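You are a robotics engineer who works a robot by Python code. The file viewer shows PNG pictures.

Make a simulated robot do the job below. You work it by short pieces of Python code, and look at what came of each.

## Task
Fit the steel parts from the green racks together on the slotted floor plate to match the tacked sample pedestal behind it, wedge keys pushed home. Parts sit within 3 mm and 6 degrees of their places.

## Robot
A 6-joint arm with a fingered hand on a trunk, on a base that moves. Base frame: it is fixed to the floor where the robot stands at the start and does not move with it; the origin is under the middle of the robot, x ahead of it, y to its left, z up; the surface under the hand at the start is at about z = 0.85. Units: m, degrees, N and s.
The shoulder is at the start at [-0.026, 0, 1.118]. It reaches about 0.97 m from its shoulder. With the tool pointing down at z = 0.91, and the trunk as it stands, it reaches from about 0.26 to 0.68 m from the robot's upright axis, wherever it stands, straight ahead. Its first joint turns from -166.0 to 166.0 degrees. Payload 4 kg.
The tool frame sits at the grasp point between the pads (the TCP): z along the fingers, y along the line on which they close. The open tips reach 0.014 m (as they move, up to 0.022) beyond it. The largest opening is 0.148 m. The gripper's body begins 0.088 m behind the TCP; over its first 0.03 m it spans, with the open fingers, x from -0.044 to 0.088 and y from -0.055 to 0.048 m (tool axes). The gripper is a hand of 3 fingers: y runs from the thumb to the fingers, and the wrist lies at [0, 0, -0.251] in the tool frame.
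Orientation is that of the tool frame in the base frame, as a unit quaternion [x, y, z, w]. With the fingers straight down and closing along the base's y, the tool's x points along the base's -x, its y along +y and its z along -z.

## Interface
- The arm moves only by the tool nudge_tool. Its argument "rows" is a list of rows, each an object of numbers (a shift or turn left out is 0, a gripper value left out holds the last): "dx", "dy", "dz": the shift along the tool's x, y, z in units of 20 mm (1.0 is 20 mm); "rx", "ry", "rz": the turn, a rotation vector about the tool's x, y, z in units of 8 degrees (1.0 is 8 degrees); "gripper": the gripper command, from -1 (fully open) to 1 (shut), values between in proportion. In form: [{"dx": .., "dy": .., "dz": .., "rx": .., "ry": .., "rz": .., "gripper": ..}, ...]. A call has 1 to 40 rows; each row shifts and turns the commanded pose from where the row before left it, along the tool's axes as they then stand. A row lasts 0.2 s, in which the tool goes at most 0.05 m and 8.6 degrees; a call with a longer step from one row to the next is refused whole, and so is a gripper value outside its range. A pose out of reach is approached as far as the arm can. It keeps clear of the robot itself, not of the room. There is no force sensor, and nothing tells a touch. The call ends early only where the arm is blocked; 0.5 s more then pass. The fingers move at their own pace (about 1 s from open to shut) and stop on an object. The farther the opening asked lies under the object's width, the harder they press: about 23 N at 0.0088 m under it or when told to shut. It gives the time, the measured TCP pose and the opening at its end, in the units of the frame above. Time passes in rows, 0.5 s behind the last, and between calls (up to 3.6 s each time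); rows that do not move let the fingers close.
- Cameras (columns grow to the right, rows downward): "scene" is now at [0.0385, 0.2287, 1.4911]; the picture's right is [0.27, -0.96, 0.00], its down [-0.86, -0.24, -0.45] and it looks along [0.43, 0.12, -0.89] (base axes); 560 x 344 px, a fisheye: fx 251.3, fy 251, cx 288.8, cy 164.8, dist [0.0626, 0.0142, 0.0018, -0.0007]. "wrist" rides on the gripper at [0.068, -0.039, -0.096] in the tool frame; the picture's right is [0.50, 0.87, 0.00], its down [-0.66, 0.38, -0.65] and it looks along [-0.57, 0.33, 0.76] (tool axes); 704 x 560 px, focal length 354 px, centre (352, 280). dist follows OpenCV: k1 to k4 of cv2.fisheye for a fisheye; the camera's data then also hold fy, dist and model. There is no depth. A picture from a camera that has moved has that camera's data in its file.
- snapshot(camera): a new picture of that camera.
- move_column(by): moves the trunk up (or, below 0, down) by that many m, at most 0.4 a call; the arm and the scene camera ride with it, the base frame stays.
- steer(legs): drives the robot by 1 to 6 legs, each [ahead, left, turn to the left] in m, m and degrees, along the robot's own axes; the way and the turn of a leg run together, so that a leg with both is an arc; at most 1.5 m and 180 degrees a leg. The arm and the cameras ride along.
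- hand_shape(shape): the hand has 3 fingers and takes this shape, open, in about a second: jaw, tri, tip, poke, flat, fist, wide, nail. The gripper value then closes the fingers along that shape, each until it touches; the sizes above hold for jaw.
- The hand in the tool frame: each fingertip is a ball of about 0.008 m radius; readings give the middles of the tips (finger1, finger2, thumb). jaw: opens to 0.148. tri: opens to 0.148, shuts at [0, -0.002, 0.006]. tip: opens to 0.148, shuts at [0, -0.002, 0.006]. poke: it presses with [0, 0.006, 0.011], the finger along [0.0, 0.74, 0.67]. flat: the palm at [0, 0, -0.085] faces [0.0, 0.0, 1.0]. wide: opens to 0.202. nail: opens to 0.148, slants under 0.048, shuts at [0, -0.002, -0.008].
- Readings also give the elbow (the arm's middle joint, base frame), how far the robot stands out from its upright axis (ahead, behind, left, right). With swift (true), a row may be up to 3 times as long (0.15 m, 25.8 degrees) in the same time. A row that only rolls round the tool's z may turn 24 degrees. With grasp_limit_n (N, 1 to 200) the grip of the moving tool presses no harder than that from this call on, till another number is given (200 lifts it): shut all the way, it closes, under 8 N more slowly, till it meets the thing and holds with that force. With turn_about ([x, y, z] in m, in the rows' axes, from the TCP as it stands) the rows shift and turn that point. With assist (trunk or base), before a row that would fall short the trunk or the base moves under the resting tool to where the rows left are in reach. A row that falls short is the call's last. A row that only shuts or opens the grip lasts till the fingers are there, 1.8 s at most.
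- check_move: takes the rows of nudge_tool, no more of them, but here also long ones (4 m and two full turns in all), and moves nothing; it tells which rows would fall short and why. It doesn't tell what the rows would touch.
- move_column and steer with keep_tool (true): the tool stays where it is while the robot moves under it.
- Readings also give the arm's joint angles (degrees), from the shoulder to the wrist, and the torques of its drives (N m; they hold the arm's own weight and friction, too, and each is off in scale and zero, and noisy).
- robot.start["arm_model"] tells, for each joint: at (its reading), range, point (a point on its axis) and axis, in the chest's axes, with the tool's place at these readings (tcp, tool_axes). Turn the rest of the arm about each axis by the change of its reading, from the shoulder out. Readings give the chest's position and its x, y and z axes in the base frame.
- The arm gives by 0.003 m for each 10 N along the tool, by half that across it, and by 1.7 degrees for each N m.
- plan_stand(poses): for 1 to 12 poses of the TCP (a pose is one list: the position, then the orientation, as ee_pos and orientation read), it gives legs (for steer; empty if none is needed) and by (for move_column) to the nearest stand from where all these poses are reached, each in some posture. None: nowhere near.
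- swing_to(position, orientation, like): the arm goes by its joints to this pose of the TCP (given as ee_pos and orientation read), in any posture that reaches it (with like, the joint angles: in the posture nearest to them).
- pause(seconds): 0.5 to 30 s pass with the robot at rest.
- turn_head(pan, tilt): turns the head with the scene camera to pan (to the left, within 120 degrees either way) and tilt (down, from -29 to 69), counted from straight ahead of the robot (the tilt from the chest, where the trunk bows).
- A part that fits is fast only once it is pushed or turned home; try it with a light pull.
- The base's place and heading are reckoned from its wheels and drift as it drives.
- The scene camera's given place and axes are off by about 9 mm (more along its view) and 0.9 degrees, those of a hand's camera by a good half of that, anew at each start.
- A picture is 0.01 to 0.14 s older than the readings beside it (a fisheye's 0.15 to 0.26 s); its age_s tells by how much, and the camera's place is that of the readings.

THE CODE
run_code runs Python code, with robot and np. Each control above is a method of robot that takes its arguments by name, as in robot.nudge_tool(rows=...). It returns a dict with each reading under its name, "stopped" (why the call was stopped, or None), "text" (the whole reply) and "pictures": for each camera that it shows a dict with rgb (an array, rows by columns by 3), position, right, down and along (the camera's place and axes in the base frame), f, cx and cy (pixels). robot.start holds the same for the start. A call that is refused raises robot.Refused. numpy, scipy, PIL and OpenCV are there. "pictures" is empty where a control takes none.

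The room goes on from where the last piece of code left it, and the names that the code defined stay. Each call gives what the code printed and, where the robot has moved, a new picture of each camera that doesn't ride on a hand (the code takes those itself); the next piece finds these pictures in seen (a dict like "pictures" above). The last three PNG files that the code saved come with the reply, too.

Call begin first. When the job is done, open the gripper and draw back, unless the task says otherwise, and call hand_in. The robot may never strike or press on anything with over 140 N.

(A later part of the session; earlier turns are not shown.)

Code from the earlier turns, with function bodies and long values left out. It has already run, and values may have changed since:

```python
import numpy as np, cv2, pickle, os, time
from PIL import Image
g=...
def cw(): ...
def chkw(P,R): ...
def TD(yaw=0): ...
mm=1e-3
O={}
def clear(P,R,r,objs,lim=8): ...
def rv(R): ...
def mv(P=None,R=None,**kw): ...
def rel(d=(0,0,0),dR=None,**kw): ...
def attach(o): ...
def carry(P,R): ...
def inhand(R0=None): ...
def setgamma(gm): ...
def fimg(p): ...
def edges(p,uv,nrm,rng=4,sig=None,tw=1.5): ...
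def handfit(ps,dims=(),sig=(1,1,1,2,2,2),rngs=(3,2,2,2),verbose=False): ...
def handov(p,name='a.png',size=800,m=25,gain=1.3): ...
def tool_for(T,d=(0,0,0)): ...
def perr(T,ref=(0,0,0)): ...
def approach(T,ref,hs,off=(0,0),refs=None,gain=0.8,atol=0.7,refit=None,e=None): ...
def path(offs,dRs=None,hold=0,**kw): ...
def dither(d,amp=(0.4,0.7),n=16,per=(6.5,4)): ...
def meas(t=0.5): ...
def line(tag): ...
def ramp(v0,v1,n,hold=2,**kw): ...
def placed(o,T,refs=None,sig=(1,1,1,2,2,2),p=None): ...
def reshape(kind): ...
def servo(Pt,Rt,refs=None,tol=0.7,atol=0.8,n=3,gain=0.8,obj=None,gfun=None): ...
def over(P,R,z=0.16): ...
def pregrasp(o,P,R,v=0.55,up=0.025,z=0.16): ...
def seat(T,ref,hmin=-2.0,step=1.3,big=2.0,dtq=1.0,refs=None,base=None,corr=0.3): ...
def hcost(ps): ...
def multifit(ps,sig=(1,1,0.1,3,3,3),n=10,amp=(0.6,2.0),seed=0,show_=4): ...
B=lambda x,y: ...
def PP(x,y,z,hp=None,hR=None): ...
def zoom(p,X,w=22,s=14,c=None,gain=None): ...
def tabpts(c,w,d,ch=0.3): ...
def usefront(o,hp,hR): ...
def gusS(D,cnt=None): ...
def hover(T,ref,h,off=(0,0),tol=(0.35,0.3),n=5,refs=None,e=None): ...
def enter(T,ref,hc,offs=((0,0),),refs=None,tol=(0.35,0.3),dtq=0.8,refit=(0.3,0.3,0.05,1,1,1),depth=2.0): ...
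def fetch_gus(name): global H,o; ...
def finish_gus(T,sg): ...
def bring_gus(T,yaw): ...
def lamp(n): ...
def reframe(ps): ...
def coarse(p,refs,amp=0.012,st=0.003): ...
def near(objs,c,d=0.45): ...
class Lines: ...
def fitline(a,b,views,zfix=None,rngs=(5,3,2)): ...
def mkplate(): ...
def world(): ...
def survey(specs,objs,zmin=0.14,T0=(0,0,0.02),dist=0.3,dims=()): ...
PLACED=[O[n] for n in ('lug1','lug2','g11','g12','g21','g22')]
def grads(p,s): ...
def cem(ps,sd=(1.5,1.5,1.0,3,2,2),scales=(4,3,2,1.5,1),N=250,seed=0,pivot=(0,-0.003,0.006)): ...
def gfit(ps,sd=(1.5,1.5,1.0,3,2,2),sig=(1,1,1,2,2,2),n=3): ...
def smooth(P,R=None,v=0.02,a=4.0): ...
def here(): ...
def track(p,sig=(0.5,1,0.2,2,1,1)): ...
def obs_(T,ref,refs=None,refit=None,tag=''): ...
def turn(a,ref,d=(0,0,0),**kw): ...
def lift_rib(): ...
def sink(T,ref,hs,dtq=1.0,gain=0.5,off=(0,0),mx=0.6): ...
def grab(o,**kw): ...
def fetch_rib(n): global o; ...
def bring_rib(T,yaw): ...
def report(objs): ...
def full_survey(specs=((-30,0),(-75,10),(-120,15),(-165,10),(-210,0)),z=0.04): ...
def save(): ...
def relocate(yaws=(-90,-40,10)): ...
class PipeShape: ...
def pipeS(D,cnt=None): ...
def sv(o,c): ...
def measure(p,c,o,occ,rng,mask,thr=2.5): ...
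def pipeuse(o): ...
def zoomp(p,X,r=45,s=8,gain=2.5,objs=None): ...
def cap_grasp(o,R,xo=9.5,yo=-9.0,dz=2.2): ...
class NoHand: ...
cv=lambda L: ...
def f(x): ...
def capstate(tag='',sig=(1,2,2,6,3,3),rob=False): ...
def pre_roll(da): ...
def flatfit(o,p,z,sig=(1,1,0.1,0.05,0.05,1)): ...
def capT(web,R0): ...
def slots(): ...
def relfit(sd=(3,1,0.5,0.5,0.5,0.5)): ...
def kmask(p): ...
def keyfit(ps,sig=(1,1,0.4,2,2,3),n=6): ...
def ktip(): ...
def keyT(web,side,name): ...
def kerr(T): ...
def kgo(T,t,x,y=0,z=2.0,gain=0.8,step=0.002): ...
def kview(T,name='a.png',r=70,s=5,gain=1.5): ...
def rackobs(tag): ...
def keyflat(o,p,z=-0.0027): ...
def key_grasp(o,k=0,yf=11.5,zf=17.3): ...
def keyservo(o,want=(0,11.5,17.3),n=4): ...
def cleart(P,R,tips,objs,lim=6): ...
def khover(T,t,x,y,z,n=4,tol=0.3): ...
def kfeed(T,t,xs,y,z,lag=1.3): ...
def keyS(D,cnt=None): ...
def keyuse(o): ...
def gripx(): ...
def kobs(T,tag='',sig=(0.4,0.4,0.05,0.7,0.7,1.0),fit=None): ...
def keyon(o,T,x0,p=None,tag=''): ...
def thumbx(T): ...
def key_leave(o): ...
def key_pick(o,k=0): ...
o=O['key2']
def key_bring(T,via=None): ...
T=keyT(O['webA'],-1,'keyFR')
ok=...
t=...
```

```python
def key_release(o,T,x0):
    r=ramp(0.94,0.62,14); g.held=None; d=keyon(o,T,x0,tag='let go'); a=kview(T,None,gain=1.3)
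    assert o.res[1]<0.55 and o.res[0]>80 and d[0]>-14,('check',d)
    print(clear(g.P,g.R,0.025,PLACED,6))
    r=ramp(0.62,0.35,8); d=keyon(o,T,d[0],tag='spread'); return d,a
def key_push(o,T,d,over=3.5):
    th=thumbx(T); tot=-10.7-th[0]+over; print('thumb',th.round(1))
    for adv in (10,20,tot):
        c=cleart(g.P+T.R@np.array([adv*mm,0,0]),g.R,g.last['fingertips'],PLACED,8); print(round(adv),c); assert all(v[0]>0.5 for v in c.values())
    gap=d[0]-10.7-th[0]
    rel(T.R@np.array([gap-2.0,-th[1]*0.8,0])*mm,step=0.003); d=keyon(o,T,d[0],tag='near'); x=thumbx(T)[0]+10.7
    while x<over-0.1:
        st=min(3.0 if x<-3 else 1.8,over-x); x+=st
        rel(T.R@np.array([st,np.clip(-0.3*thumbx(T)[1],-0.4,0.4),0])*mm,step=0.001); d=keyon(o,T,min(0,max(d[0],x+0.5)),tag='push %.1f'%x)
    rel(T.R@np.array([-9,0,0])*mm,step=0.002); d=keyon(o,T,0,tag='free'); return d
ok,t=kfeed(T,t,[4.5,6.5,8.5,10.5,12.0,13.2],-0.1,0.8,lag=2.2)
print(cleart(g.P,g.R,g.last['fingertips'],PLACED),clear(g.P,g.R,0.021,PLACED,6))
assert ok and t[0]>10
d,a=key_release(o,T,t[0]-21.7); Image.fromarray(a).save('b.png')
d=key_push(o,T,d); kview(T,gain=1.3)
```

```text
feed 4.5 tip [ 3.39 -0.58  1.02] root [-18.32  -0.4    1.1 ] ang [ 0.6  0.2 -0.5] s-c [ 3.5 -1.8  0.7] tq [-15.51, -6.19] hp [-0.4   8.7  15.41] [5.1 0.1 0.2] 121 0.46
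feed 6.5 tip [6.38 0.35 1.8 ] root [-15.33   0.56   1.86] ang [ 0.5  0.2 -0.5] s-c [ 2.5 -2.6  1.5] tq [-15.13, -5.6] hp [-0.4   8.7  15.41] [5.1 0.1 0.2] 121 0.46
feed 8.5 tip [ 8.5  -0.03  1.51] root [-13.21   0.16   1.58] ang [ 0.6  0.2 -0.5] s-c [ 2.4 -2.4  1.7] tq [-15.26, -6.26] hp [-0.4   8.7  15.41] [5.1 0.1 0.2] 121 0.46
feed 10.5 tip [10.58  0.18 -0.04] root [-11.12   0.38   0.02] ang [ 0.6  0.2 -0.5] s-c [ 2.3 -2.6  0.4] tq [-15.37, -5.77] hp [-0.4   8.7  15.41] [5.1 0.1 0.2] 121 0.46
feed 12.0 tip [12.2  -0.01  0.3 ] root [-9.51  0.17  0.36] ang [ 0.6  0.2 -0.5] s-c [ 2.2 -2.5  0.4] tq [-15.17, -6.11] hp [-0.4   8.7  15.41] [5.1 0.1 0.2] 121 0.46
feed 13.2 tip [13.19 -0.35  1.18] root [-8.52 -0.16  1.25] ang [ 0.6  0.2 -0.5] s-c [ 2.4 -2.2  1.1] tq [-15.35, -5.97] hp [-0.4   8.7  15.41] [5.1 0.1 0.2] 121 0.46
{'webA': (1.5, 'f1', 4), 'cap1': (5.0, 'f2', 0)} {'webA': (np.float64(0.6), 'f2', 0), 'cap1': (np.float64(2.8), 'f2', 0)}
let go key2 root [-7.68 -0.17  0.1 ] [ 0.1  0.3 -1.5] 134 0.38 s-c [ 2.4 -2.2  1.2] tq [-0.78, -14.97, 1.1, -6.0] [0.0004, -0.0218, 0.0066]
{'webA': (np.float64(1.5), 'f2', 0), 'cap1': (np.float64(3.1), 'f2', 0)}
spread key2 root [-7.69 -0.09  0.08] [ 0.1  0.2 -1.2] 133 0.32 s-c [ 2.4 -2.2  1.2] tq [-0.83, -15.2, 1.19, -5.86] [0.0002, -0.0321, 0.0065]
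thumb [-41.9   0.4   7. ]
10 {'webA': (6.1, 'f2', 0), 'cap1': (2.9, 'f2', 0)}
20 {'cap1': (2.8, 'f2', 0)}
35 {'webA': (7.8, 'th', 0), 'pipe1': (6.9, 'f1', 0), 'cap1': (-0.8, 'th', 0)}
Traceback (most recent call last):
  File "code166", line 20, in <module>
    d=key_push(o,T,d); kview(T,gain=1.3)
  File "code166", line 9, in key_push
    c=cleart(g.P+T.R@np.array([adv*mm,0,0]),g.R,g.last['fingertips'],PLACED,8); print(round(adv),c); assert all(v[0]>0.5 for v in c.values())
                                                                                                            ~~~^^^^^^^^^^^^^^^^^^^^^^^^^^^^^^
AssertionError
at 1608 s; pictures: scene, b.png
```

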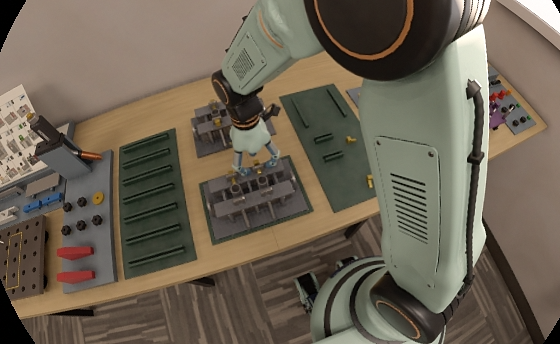

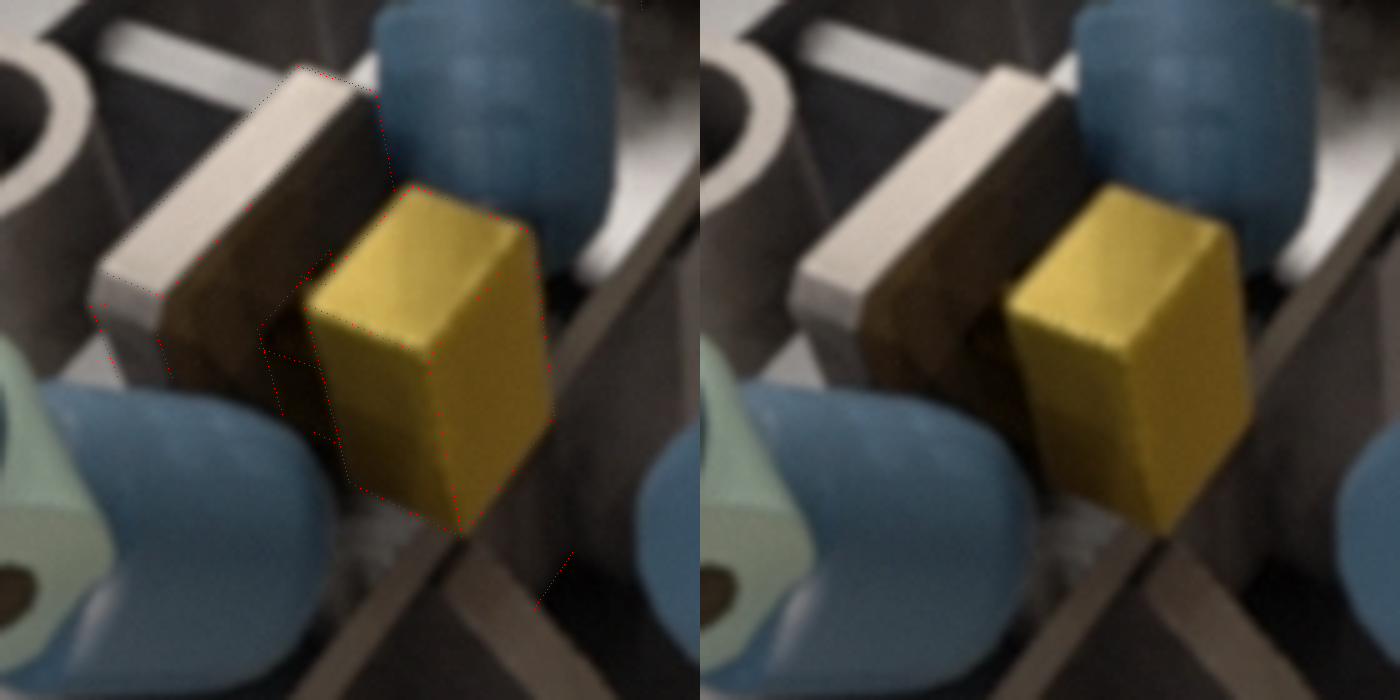

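```python
rel([0,0,0.003],step=0.001); d=keyon(o,T,d[0],tag='raised')
d=key_push(o,T,d); kview(T,gain=1.3)
```

```text
raised key2 root [-7.66 -0.05  0.07] [ 0.1  0.2 -1.1] 133 0.3 s-c [ 2.3 -2.3  1.5] tq [-0.79, -14.99, 1.23, -5.9] [0.0002, -0.0321, 0.0065]
thumb [-41.8   0.5  10.3]
10 {'webA': (6.1, 'f2', 0), 'cap1': (6.2, 'f2', 0)}
20 {'cap1': (6.1, 'f2', 0)}
35 {'webA': (7.4, 'th', 0), 'pipe1': (7.0, 'f1', 0), 'cap1': (2.5, 'th', 0)}
near key2 root [-7.58  0.19  0.03] [0.1 0.  1.7] 129 0.34 s-c [ 1.3 -1.3  1.5] tq [-0.85, -13.97, 1.08, -5.78] [0.0002, -0.0321, 0.0065]
push -5.7 key2 root [-5.64  0.34 -0.03] [ 0.1 -0.1  0.2] 123 0.35 s-c [ 2.  -2.8  0.8] tq [-0.89, -13.92, 1.1, -5.88] [0.0002, -0.0321, 0.0065]
push -2.7 key2 root [-2.74 -0.02  0.04] [ 0.  -0.6 -0.1] 144 0.45 s-c [ 2.2 -3.1  0.8] tq [-0.88, -13.75, 1.03, -5.88] [0.0002, -0.0321, 0.0065]
push -0.9 key2 root [-1.09 -0.27  0.07] [-0.  -0.5  0.6] 148 0.36 s-c [ 2.2 -2.9  0.9] tq [-0.93, -13.62, 1.13, -5.75] [0.0002, -0.0321, 0.0065]
push 0.9 key2 root [ 0.05 -0.58  0.09] [ 0.1 -0.5  1. ] 146 0.4 s-c [ 2.6 -2.2  0.8] tq [-0.83, -13.73, 1.19, -5.74] [0.0002, -0.0321, 0.0065]
push 2.7 key2 root [ 0.38 -0.59  0.09] [ 0.1 -0.2  0.2] 137 0.34 s-c [ 3.6 -2.8  0.9] tq [-0.79, -13.68, 1.23, -5.58] [0.0002, -0.0321, 0.0065]
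push 3.5 key2 root [ 1.54 -0.75  0.08] [0.1 0.1 0.6] 112 0.47 s-c [ 2.6 -2.2 -0.1] tq [-1.11, -13.56, 1.22, -5.35] [-0.0002, -0.0319, 0.006]
free key2 root [ 0.14 -0.6   0.06] [ 0.  -0.6  0.4] 158 0.48 s-c [ 1.6 -2.2  0.7] tq [-1.0, -14.53, 1.15, -5.58] [-0.0005, -0.0312, 0.0056]
at 1621 s; pictures: scene, a.png
```

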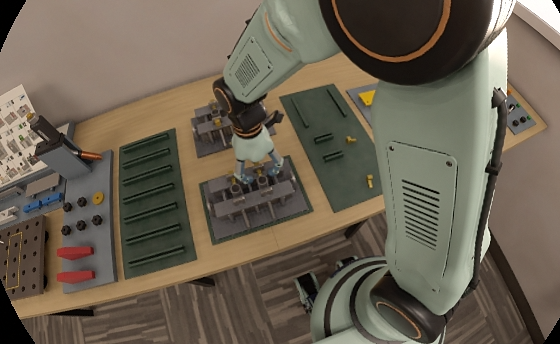

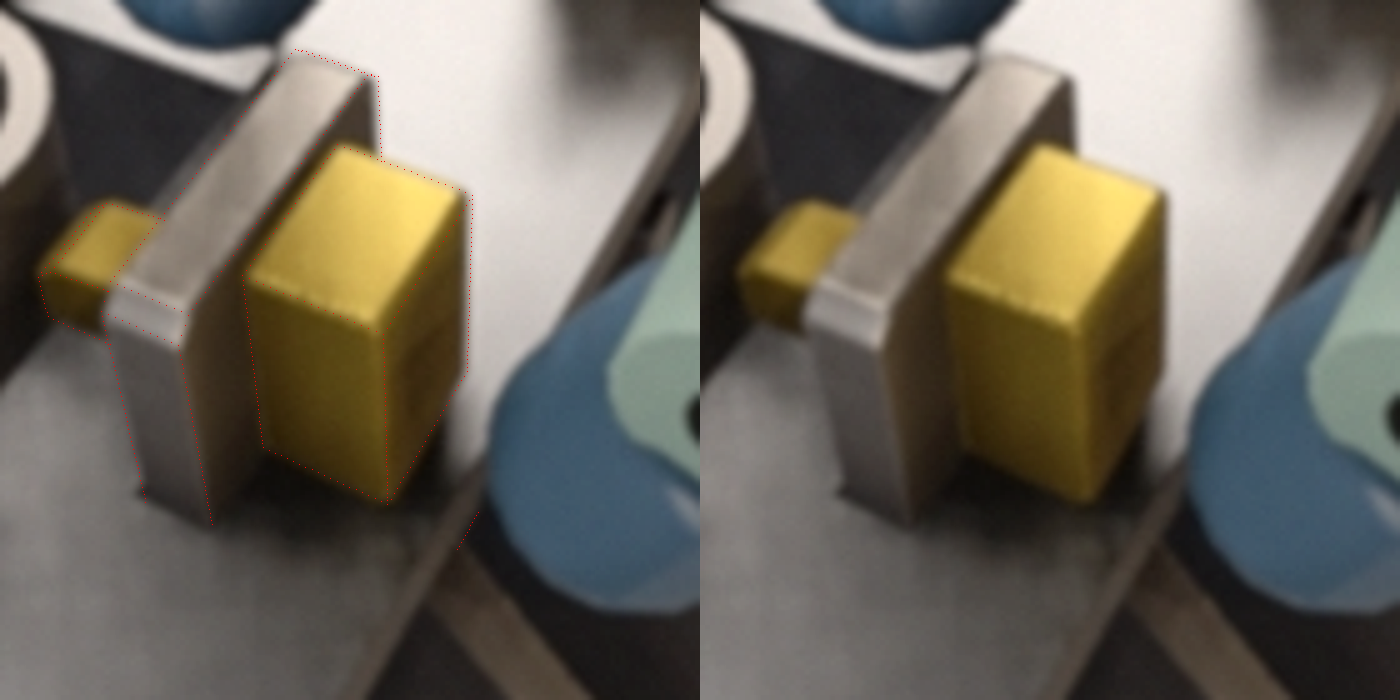

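```python
key_leave(o)
mv([0.03,-0.12,0.15],TD(0),astep=8); mv([0.05,-0.22,0.15],TD(-90),astep=8); mv([0.07,-0.30,0.14],TD(-170),astep=8)
o=O['key3']; p=key_pick(o); handov(p,'b.png',size=550,m=30)
assert o.res[0]>80 and o.res[1]<0.45 and g.hp[1]>0.005
T=keyT(O['webB'],1,'keyNL'); print(T.p,rv(T.R)); t=key_bring(T)
kview(T,gain=1.3)
```

```text
clear {'key3': (np.float64(5.6), 'f2', 0)}
 servo 0 [-1.9  0.3 -2.7] [0.05 0.29 0.01] cam shift [ 1.1  1.  -0.6]
 servo 1 [-0.9  0.   0.5] [0.03 0.22 0.02] cam shift [ 0.9  0.  -0.2]
key3 [  73.5 -335.    -2.6] [  0.   -0.  -95.3] (207, 0.29904122209759637)
  rel [-1.65 12.59 17.82] yaw -0.56
key3 [  74.  -335.    -2.7] [ -0.   -0.  -95.3] (183, 0.22946444469055063)
  rel [ 0.21 11.56 17.92] yaw -0.55
0.0175 [[0.0115, 0.0047, 0.0032], [-0.0127, 0.0044, 0.0037], [-0.0002, -0.0086, 0.0021]]
79.2 in hand [-0.15  7.88 16.09] [4.21 0.09 0.52] n97 r0.20 sd [0.28 0.22 0.33]
79.1 in hand [-0.24  7.94 16.2 ] [4.2  0.04 0.47] n97 r0.20 sd [0.28 0.22 0.33]
79.0 in hand [-0.29  7.98 16.26] [4.17 0.01 0.42] n97 r0.21 sd [0.28 0.22 0.33]
grip [-0.13  6.8   3.48] finger mid [-0.6  4.6  3.4] tip [-0.13 29.74 14.69]
[-0.0378  0.0348  0.0662] [0.     0.     0.1015]
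[-43.2, 3.0, 0.0, 132.8, -14.4, 35.8, 53.2]
10 {'webB': (3.7, 'f1', 5), 'cap2': (4.9, 'f2', 0)} {'webB': (np.float64(2.7), 'f2', 1), 'cap2': (np.float64(3.0), 'f2', 0)}
12 {'webB': (2.0, 'f1', 4), 'cap2': (4.9, 'f2', 0)} {'webB': (np.float64(0.9), 'f2', 0), 'cap2': (np.float64(3.0), 'f2', 0)}
14 {'webB': (0.3, 'f1', 4), 'cap2': (4.8, 'f2', 0)} {'webB': (np.float64(-0.8), 'f2', 0), 'cap2': (np.float64(2.9), 'f2', 0)}
high tip [-6.76 -2.11 46.33] root [-28.46  -1.95  46.26] ang [-1.1 -0.2 -0.4] s-c [ 1.2 -4.4  0.4] tq [-9.36, -6.17] hp [-0.41  7.79 16.08] [ 4.2 -1.   0.9] 110 0.4
mid tip [-5.32  0.84 12.14] root [-27.03   0.79  11.71] ang [-1.2 -1.1  0.1] s-c [ 0.3 -3.8  0.2] tq [-10.59, -5.58] hp [-0.38  8.35 16.11] [ 3.3 -1.1  0.4] 117 0.46
low tip [-3.04  0.38  2.43] root [-24.74   0.16   1.97] ang [-1.5 -1.2  0.6] s-c [ 0.2 -3.6  0.8] tq [-10.69, -5.2] hp [-0.43  8.43 16.11] [ 3.2 -1.4 -0.1] 116 0.49
grip [-0.11  7.13  3.52] tip [-0.14 30.27 14.32] [[0.0122, 0.0049, 0.0032], [-0.0127, 0.0044, 0.0037], [-0.0002, -0.0086, 0.0021]]
at 1659 s; pictures: scene, b.png, a.png
```

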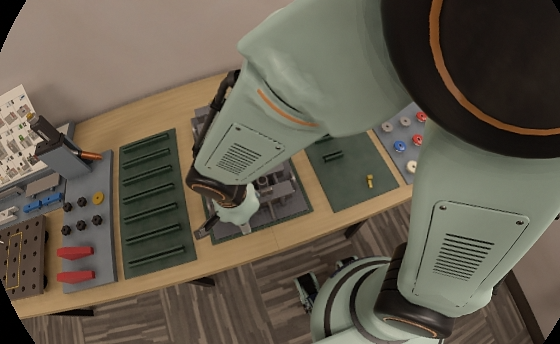

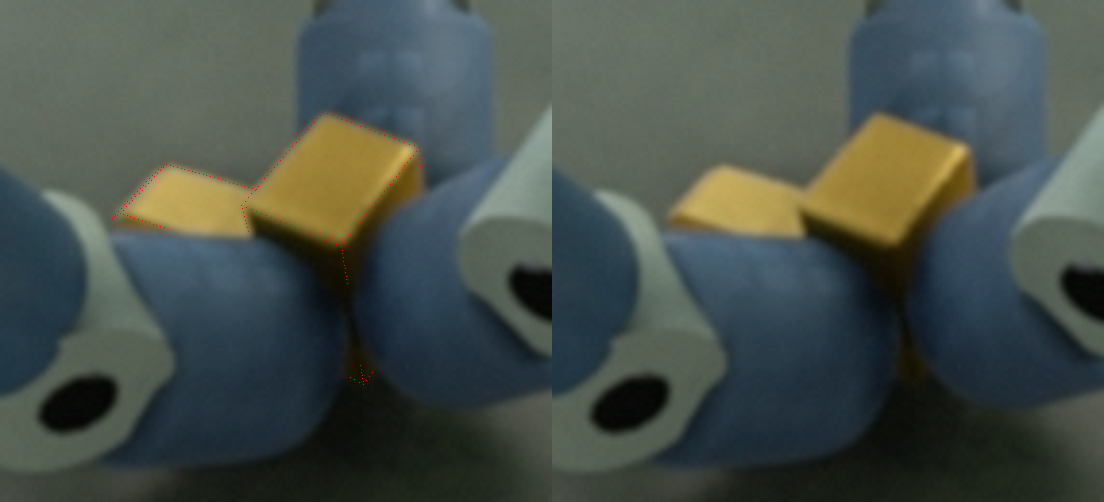

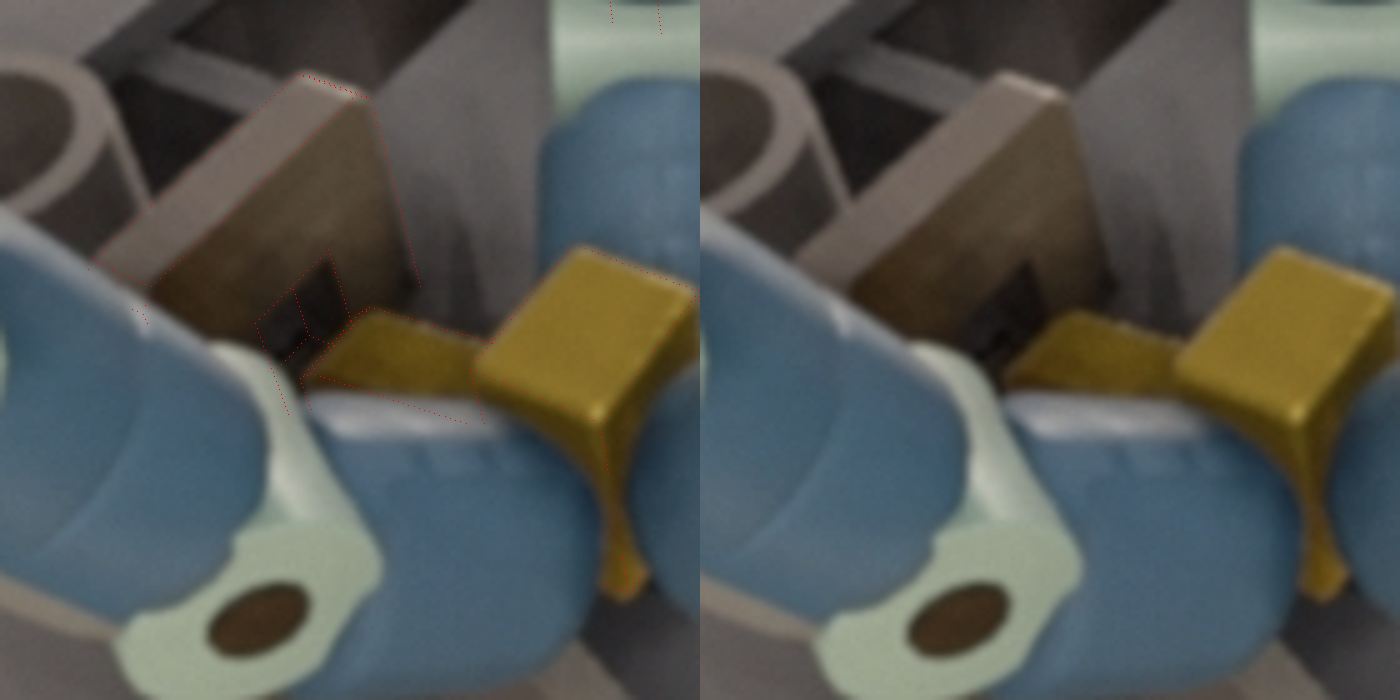

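```python
def kenter(T,t,y,z=1.6,nmax=7):
    sc0=((g.P-cw()[0])@T.R)[0]*1000
    for k in range(nmax):
        if t[0]>2.0: return True,t
        dx=1.3 if (abs(t[1]-y)<0.45 or t[0]<-2.2 or t[0]>0.3) else 0.3
        rel(T.R@np.array([dx,np.clip((y-t[1])*0.6,-0.5,0.5),np.clip((z-t[2])*0.4,-0.4,0.4)])*mm,step=0.001); t,h,a=kobs(T,'in')
        lag=sc0-((g.P-cw()[0])@T.R)[0]*1000
        if lag>2.0 and t[0]<1.0: print('stalls',round(lag,1)); return False,t
    return t[0]>2.0,t
g.kfit=False
ok,t=kenter(T,t,0.25,z=1.8,nmax=8); print(ok)
kview(T,gain=1.6)
```

```text
in tip [-1.58 -0.17  2.31] root [-23.28  -0.38   1.85] ang [-1.5 -1.2  0.5] s-c [ 0.3 -4.   0.9] tq [-10.66, -5.22] hp [-0.43  8.43 16.11] [ 3.2 -1.4 -0.1] 116 0.49
in tip [0.19 0.18 1.48] root [-21.51  -0.04   1.01] ang [-1.5 -1.2  0.6] s-c [ 0.8 -3.9  0.3] tq [-10.88, -5.17] hp [-0.43  8.43 16.11] [ 3.2 -1.4 -0.1] 116 0.49
in tip [1.97 0.26 1.95] root [-19.73   0.04   1.48] ang [-1.5 -1.2  0.6] s-c [ 1.3 -3.9  0.6] tq [-10.7, -5.31] hp [-0.43  8.43 16.11] [ 3.2 -1.4 -0.1] 116 0.49
in tip [1.98 0.27 1.96] root [-19.72   0.06   1.49] ang [-1.5 -1.3  0.6] s-c [-0.  -3.9  0.7] tq [-10.67, -5.32] hp [-0.43  8.43 16.11] [ 3.2 -1.4 -0.1] 116 0.49
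in tip [ 3.43 -0.34  1.2 ] root [-18.27  -0.55   0.72] ang [-1.5 -1.3  0.6] s-c [ 0.1 -4.5 -0. ] tq [-10.82, -5.23] hp [-0.43  8.43 16.11] [ 3.2 -1.4 -0.1] 116 0.49
True
at 1665 s; pictures: scene, a.png
```

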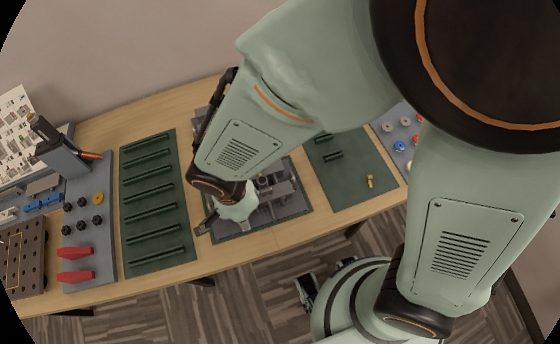

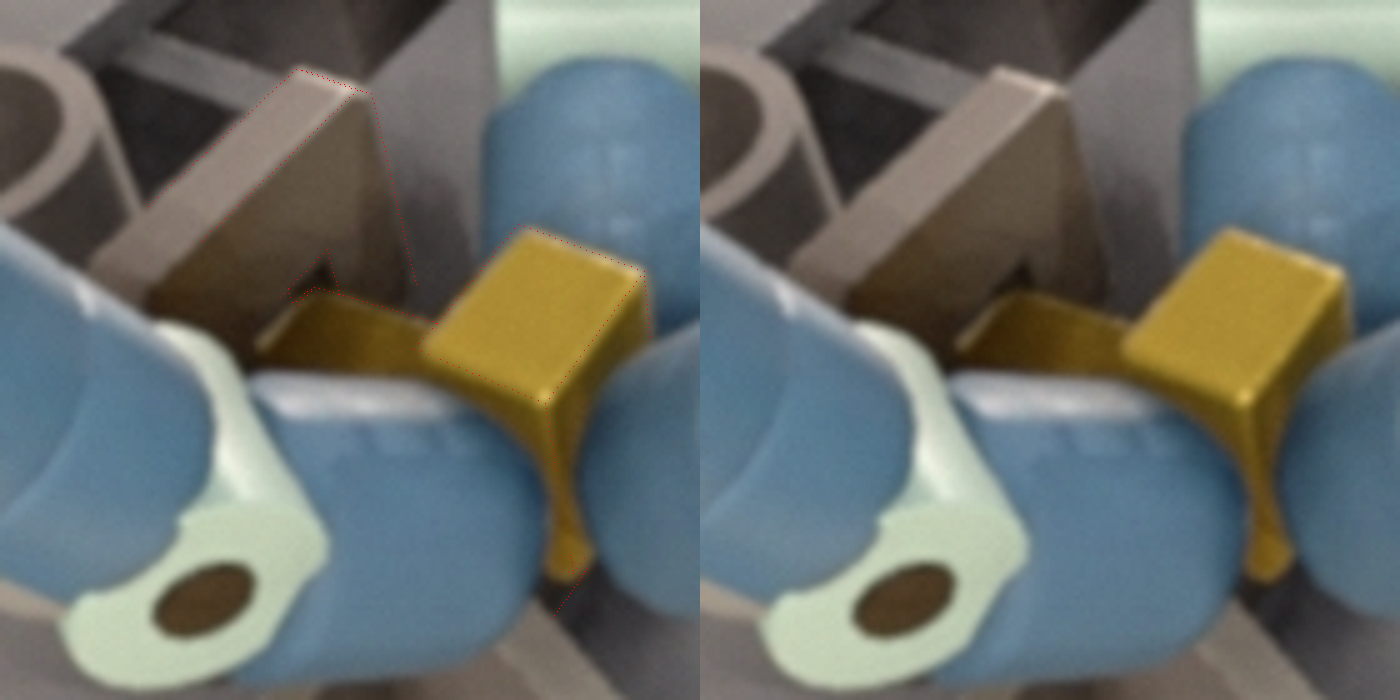

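```python
ok,t=kfeed(T,t,[5.5,7.5,9.5,11.3,12.8],0.15,1.1,lag=2.2)
print(cleart(g.P,g.R,g.last['fingertips'],PLACED),clear(g.P,g.R,0.021,PLACED,6))
assert ok and t[0]>10
d,a=key_release(o,T,t[0]-21.7); Image.fromarray(a).save('b.png')
rel([0,0,(10.8-thumbx(T)[2])*mm],step=0.001); d=keyon(o,T,d[0],tag='raised')
d=key_push(o,T,d); kview(T,gain=1.5)
```

```text
feed 5.5 tip [5.84 0.13 0.77] root [-15.86  -0.07   0.29] ang [-1.5 -1.3  0.5] s-c [ 0.5 -4.2 -0.4] tq [-10.98, -5.47] hp [-0.43  8.43 16.11] [ 3.2 -1.4 -0.1] 116 0.49
feed 7.5 tip [7.69 0.24 1.63] root [-14.02   0.03   1.15] ang [-1.5 -1.3  0.5] s-c [ 0.3 -4.1  0.3] tq [-11.3, -5.81] hp [-0.43  8.43 16.11] [ 3.2 -1.4 -0.1] 116 0.49
feed 9.5 tip [11.07  0.29  1.28] root [-10.63   0.1    0.79] ang [-1.5 -1.3  0.5] s-c [ 1.7 -4.   0.2] tq [-11.62, -5.9] hp [-0.43  8.43 16.11] [ 3.2 -1.4 -0.1] 116 0.49
feed 11.3 tip [12.29  0.47  1.19] root [-9.41  0.28  0.71] ang [-1.5 -1.3  0.5] s-c [ 1.1 -3.7  0.2] tq [-11.57, -5.99] hp [-0.43  8.43 16.11] [ 3.2 -1.4 -0.1] 116 0.49
feed 12.8 tip [13.77  0.26  1.12] root [-7.93  0.05  0.63] ang [-1.5 -1.3  0.5] s-c [ 1.1 -3.8  0.1] tq [-11.23, -5.56] hp [-0.43  8.43 16.11] [ 3.2 -1.4 -0.1] 116 0.49
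{'webB': (1.1, 'f2', 5), 'cap2': (5.3, 'f2', 0)} {'webB': (np.float64(-0.3), 'f2', 0), 'cap2': (np.float64(2.7), 'f2', 0)}
let go key3 root [-6.74  0.32  0.08] [ 0.   0.2 -1.2] 130 0.36 s-c [ 1.1 -3.8  0.3] tq [-1.08, -11.18, 1.22, -5.23] [-0.0004, -0.0218, 0.0054]
{'webB': (np.float64(0.7), 'f2', 0), 'cap2': (np.float64(3.0), 'f2', 0)}
spread key3 root [-6.73  0.34  0.05] [-0.   0.2 -1.2] 130 0.23 s-c [ 1.1 -3.7  0.3] tq [-1.02, -11.1, 1.11, -5.11] [0.0, -0.0324, 0.006]
raised key3 root [-6.73  0.32  0.04] [-0.   0.2 -1.2] 124 0.22 s-c [ 1.  -3.8  0.6] tq [-1.13, -10.89, 1.01, -5.42] [0.0, -0.0324, 0.006]
thumb [-41.5   0.5  11.1]
10 {'webB': (6.5, 'f2', 0), 'cap2': (6.4, 'f2', 0)}
20 {'cap2': (6.3, 'f2', 0)}
34 {'webB': (7.3, 'th', 0), 'pipe2': (7.3, 'f2', 0), 'cap2': (3.0, 'th', 0)}
near key3 root [-6.8   0.18 -0.01] [-0.   0.2 -1.1] 129 0.32 s-c [ 1.  -3.8  0.6] tq [-1.2, -12.01, 1.13, -5.33] [0.0, -0.0324, 0.006]
push -5.8 key3 root [-4.31 -0.19 -0.  ] [-0.  -0.1 -0.5] 154 0.46 s-c [ 1.1 -4.3  0.1] tq [-1.11, -11.76, 1.15, -5.48] [0.0, -0.0324, 0.006]
push -2.8 key3 root [-1.92 -0.28  0.04] [ 0.  -0.2 -0.7] 141 0.34 s-c [ 0.6 -3.7  0.1] tq [-1.25, -12.27, 1.17, -5.61] [0.0, -0.0324, 0.006]
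push -1.0 key3 root [-0.52 -0.48  0.06] [ 0.  -0.3  0.4] 153 0.36 s-c [ 0.3 -4.2  0.2] tq [-1.14, -12.05, 1.26, -5.49] [0.0, -0.0324, 0.006]
push 0.8 key3 root [ 0.19 -0.28 -0.  ] [-0.2 -0.1 -0. ] 142 0.51 s-c [ 1.2 -4.6  0. ] tq [-1.05, -11.93, 1.02, -5.67] [0.0002, -0.0332, 0.0059]
push 2.6 key3 root [ 1.38 -0.27  0.02] [-0.2 -0.   0.5] 114 0.36 s-c [ 0.3 -4.3  0.1] tq [-0.95, -12.39, 1.2, -6.11] [0.0002, -0.0332, 0.0059]
push 3.5 key3 root [ 2.25 -0.25 -0.02] [-0.2  0.3  1. ] 113 0.38 s-c [ 0.3 -4.4  0.2] tq [-0.78, -12.71, 1.09, -6.6] [-0.0002, -0.0315, 0.0066]
free key3 root [ 0.3  -0.27  0.06] [-0.  -0.3  1.2] 158 0.41 s-c [ 1.1 -4.1 -0.2] tq [-1.05, -11.51, 1.08, -5.51] [0.0007, -0.0315, 0.0059]
at 1692 s; pictures: scene, b.png, a.png
```

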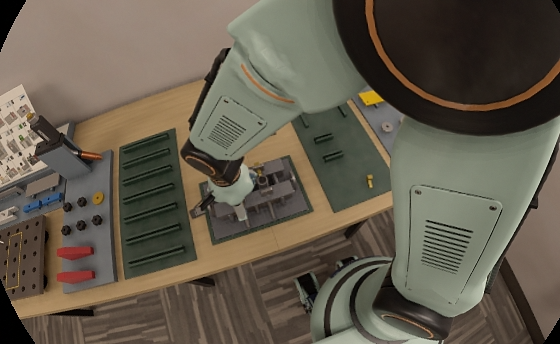

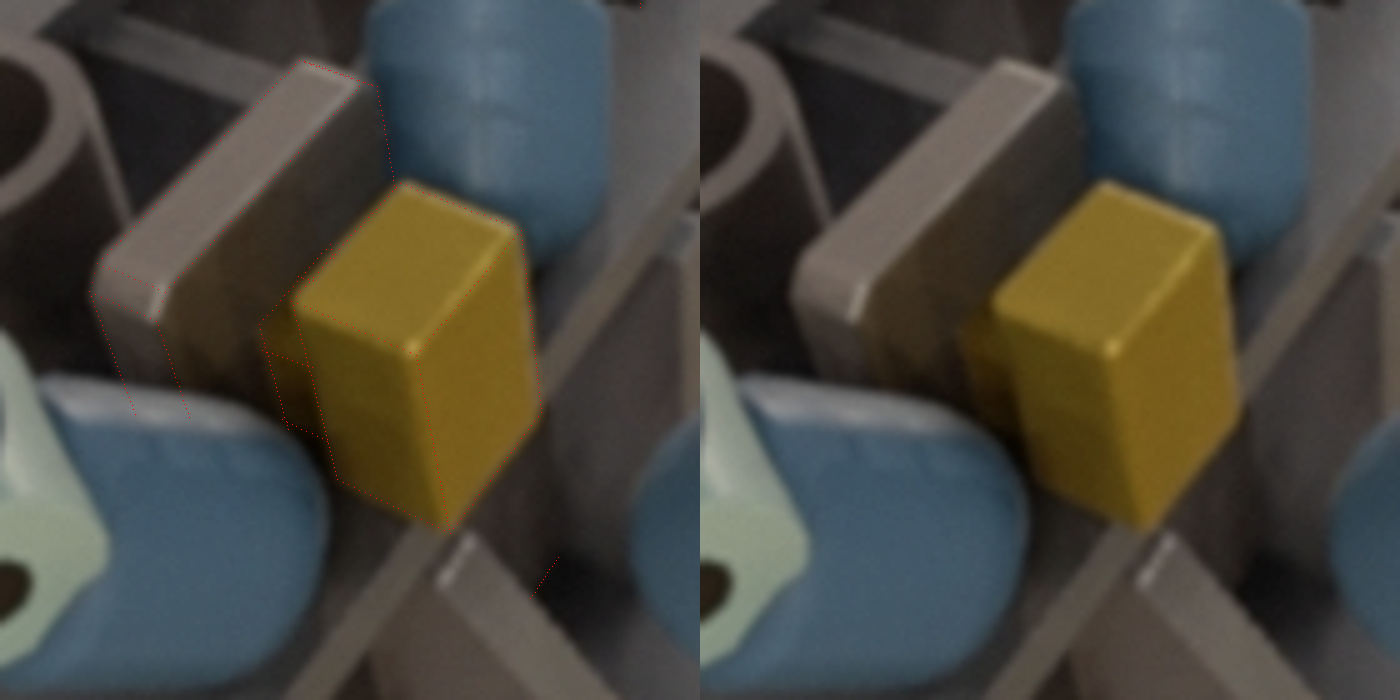

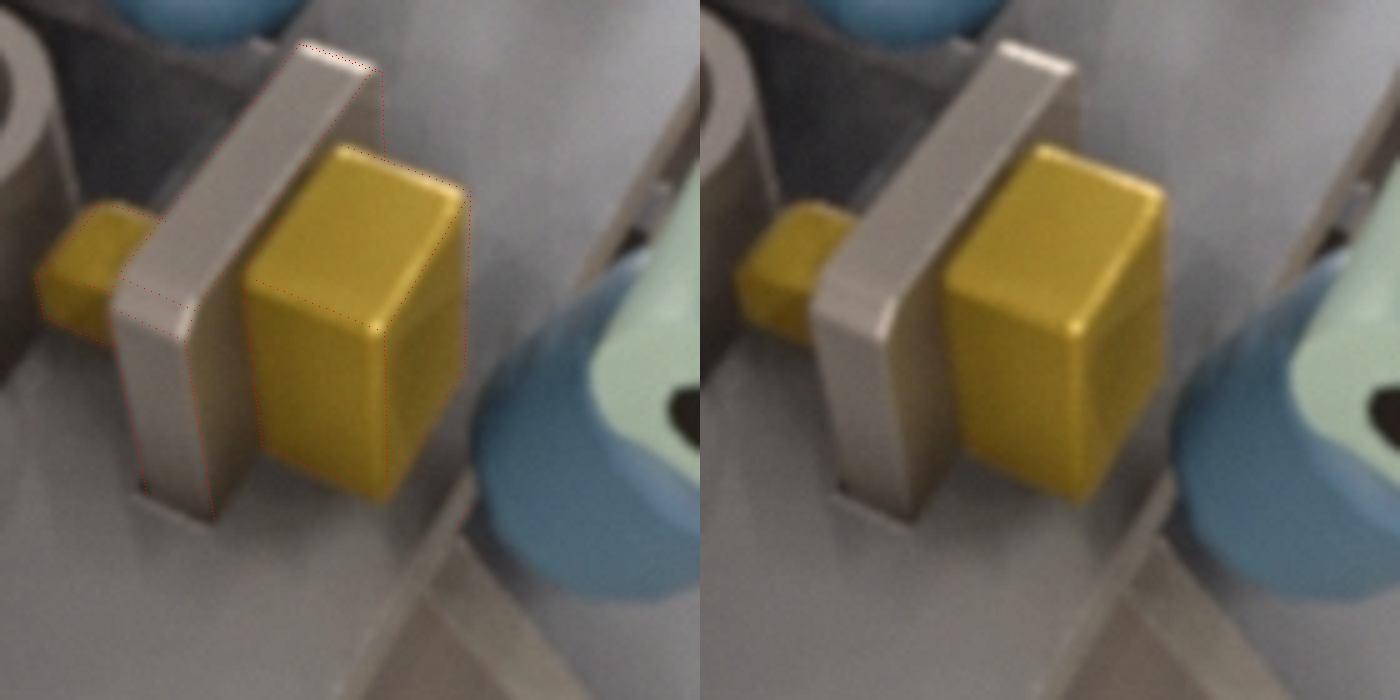

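```python
key_leave(o)
mv([-0.04,-0.15,0.15],TD(-150),astep=8); mv([-0.06,-0.28,0.14],TD(-220),astep=8)
o=O['key1']; P,R,yaw=key_grasp(o); print(chkw([P[0],P[1],0.13],R)[:200], chkw(P,R)[:200])
mv([P[0],P[1],0.13],R,astep=8); print(g.last['joint angles'])
p=key_pick(o); handov(p,'b.png',size=550,m=30)
assert o.res[0]>80 and o.res[1]<0.45 and g.hp[1]>0.005
T=keyT(O['webB'],-1,'keyNR'); print(T.p,rv(T.R)); t=key_bring(T,via=[([-0.06,-0.22,0.14],-190)])
kview(T,gain=1.5)
```

```text
every row is in reach
fingertips at the last pose, as now bent (base frame): [[0.491, -0.153, 0.981], [0.496, -0.098, 0.981], [0.541, -0.13, 0.981]] every row is in reach
fingertips at the last pose, as now bent (base frame): [[0.492, -0.153, 0.866], [0.497, -0.098, 0.866], [0.542, -0.13, 0.866]]
[26.2, -0.5, 0.0, 134.7, 6.0, 38.5, 162.2]
clear {'key1': (np.float64(5.6), 'f1', 0)}
 servo 0 [-2.7  2.3 -0.6] [-0.05  0.35 -0.35] cam shift [ 1.1 -0.5  1.3]
 servo 1 [-0.3  0.4 -0.8] [-0.04  0.22 -0.33] cam shift [ 1.  -0.2 -0.3]
key1 [ -71.  -323.4   -2.7] [  0.    0.  166.3] (166, 0.28200961785222617)
  rel [-0.64 11.99 19.08] yaw -0.06
key1 [ -70.9 -323.3   -2.7] [  0.    0.  166.3] (164, 0.295390170942492)
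  rel [ 0.46 12.11 17.15] yaw -0.01
key1 [ -70.9 -323.3   -2.7] [  0.    0.  166.3] (182, 0.2796520175063222)
  rel [-0.3  10.76 17.05] yaw -0.03
key1 [ -70.8 -323.4   -2.7] [  0.    0.  166.4] (181, 0.3316568937365404)
  rel [-0.63 12.04 17.36] yaw -0.02
key1 [ -70.7 -323.4   -2.7] [  0.    0.  166.3] (174, 0.30264829418096084)
  rel [ 0.13 11.36 17.17] yaw 0.03
0.014 [[0.0124, 0.0064, 0.0041], [-0.012, 0.0038, 0.0039], [-0.0002, -0.0078, 0.0032]]
89.2 in hand [-0.83  8.05 15.69] [ 5.35  0.11 -0.19] n118 r0.29 sd [0.26 0.21 0.32]
89.1 in hand [-0.79  8.02 15.64] [ 5.36  0.12 -0.17] n118 r0.29 sd [0.26 0.21 0.32]
89.0 in hand [-0.79  8.01 15.63] [ 5.36  0.12 -0.17] n118 r0.29 sd [0.26 0.21 0.32]
grip [-0.89  7.17  3.06] finger mid [0.5 5.4 4.4] tip [-0.78 29.93 14.62]
[-0.0377 -0.0352  0.0662] [0.     0.     0.1015]
[-33.5, -3.1, 0.0, 140.3, -14.1, 32.3, 43.8]
10 {'webB': (3.4, 'f2', 5), 'cap2': (3.6, 'f2', 0)} {'webB': (np.float64(2.6), 'f2', 1), 'cap2': (np.float64(2.5), 'f1', 0)}
12 {'webB': (1.6, 'f2', 5), 'cap2': (3.6, 'f2', 0)} {'webB': (np.float64(0.9), 'f2', 0), 'cap2': (np.float64(2.5), 'f1', 0)}
14 {'webB': (-0.1, 'f2', 5), 'cap2': (3.5, 'f2', 0)} {'webB': (np.float64(-0.9), 'f2', 0), 'cap2': (np.float64(2.5), 'f1', 0)}
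high tip [-6.62 -2.17 46.41] root [-28.3   -2.25  45.6 ] ang [-0.6 -2.1  0.2] s-c [ 1.  -4.6 -0.3] tq [-7.43, -5.81] hp [-1.21  8.18 15.69] [ 3.7 -0.4 -0.4] 133 0.41
mid tip [-5.04 -0.31 12.55] root [-26.71  -0.42  11.3 ] ang [-1.6 -3.3  0.3] s-c [ 0.8 -4.8 -0.2] tq [-8.64, -5.15] hp [-1.32  8.44 15.7 ] [ 2.6 -1.4 -0.5] 125 0.41
low tip [-1.1   0.57  2.4 ] root [-22.75   0.3    0.79] ang [-1.8 -4.3  0.7] s-c [ 2.2 -4.4  0. ] tq [-9.05, -4.92] hp [-1.27  8.91 15.73] [ 1.5 -1.7 -1. ] 122 0.38
grip [-0.97  7.19  3.2 ] tip [-0.85 30.67 13.22] [[0.0124, 0.0064, 0.0041], [-0.0114, 0.0044, 0.0046], [-0.0002, -0.0091, 0.0033]]
at 1737 s; pictures: scene, b.png, a.png
```

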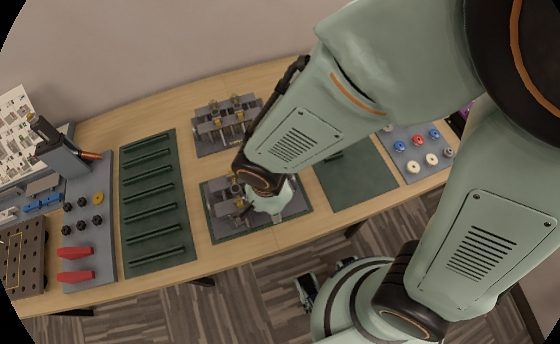

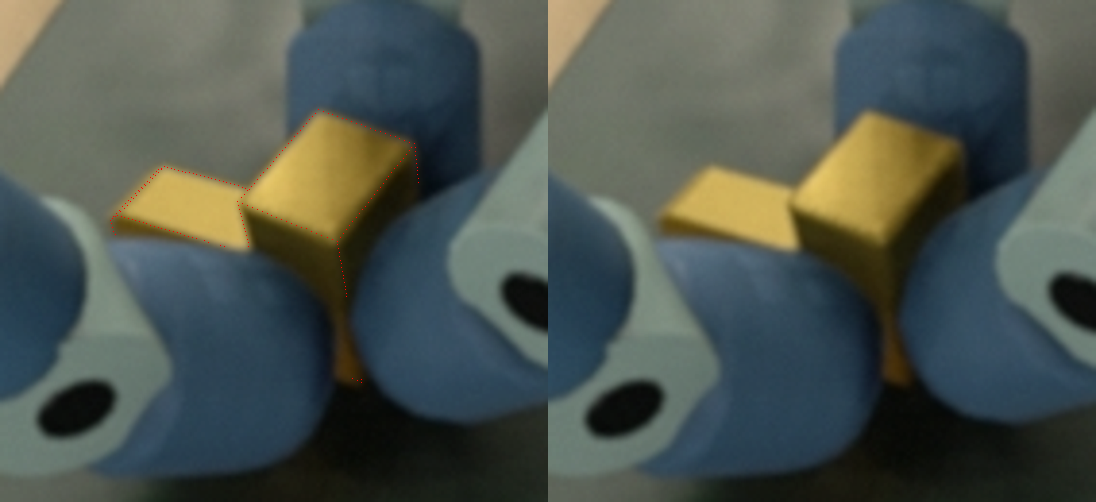

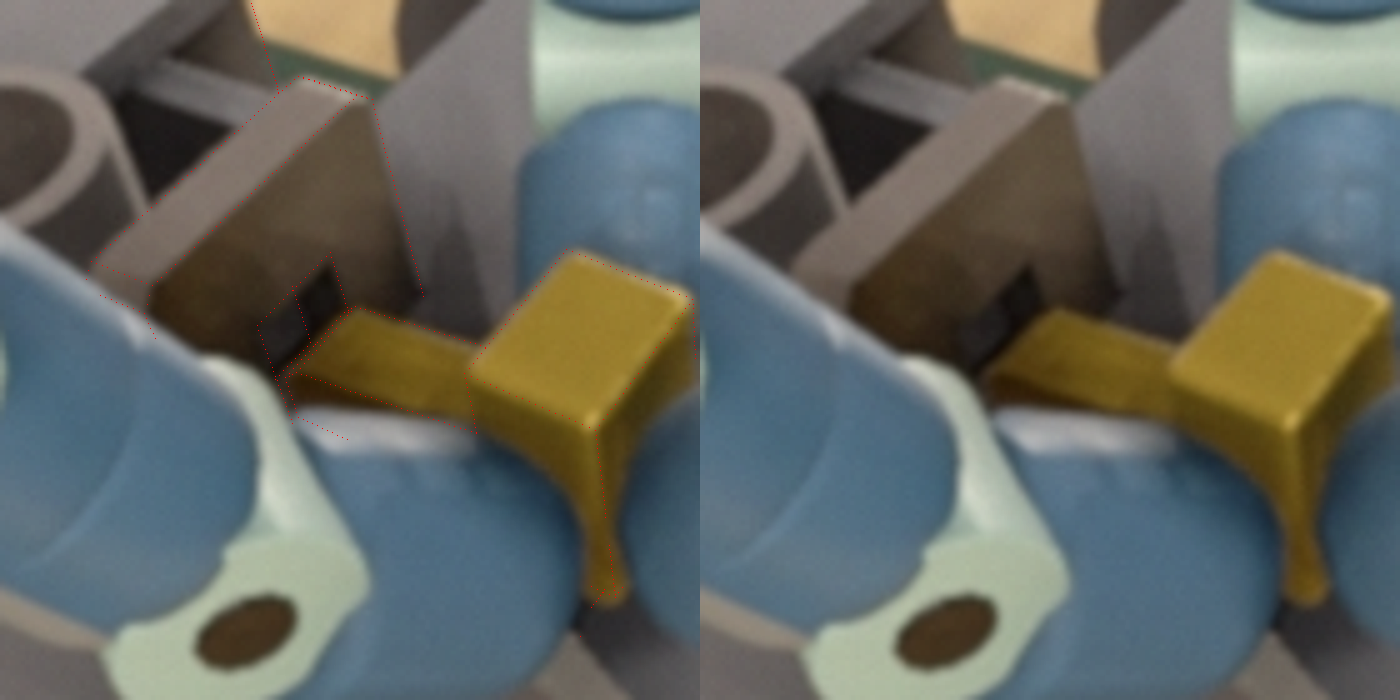

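```python
turn(T.R@np.array([1.0,3.3,0]),(21.7,0,0),d=T.R@np.array([-1.8,-0.5,0]),step=0.001,astep=1)
t,h,a=kobs(T,'level',fit=True); g.kfit=False
ok,t=kenter(T,t,-0.2,z=1.7,nmax=9); print(ok)
kview(T,gain=1.6)
```

```text
level tip [-3.75 -0.55  2.66] root [-25.46  -0.87   2.27] ang [-1.1 -1.   0.8] s-c [ 1.3 -5.1  0.3] tq [-9.27, -4.96] hp [-1.35  9.02 15.73] [ 1.4 -1.9 -0.9] 124 0.4
in tip [-2.44 -0.07  2.15] root [-24.14  -0.37   1.75] ang [-1.1 -1.   0.8] s-c [ 1.3 -4.8  0.1] tq [-9.54, -5.05] hp [-1.35  9.02 15.73] [ 1.4 -1.9 -0.9] 124 0.4
in tip [-1.34  0.18  1.24] root [-23.04  -0.14   0.87] ang [-1.1 -1.   0.8] s-c [ 1.1 -4.5 -0.6] tq [-9.3, -5.03] hp [-1.35  9.02 15.73] [ 1.4 -1.9 -0.9] 124 0.4
in tip [0.35 0.17 1.11] root [-21.36  -0.14   0.71] ang [-1.1 -1.1  0.8] s-c [ 1.5 -4.3 -0.9] tq [-9.64, -4.92] hp [-1.35  9.02 15.73] [ 1.4 -1.9 -0.9] 124 0.4
in tip [ 1.35 -0.31  1.88] root [-20.35  -0.61   1.48] ang [-1.  -1.   0.8] s-c [ 1.2 -4.5 -0.4] tq [-9.26, -4.99] hp [-1.35  9.02 15.73] [ 1.4 -1.9 -0.9] 124 0.4
in tip [2.6  0.28 1.78] root [-19.11  -0.     1.38] ang [-1.1 -1.1  0.7] s-c [ 1.1 -3.9 -0.4] tq [-9.73, -5.22] hp [-1.35  9.02 15.73] [ 1.4 -1.9 -0.9] 124 0.4
True
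at 1744 s; pictures: scene, a.png
```

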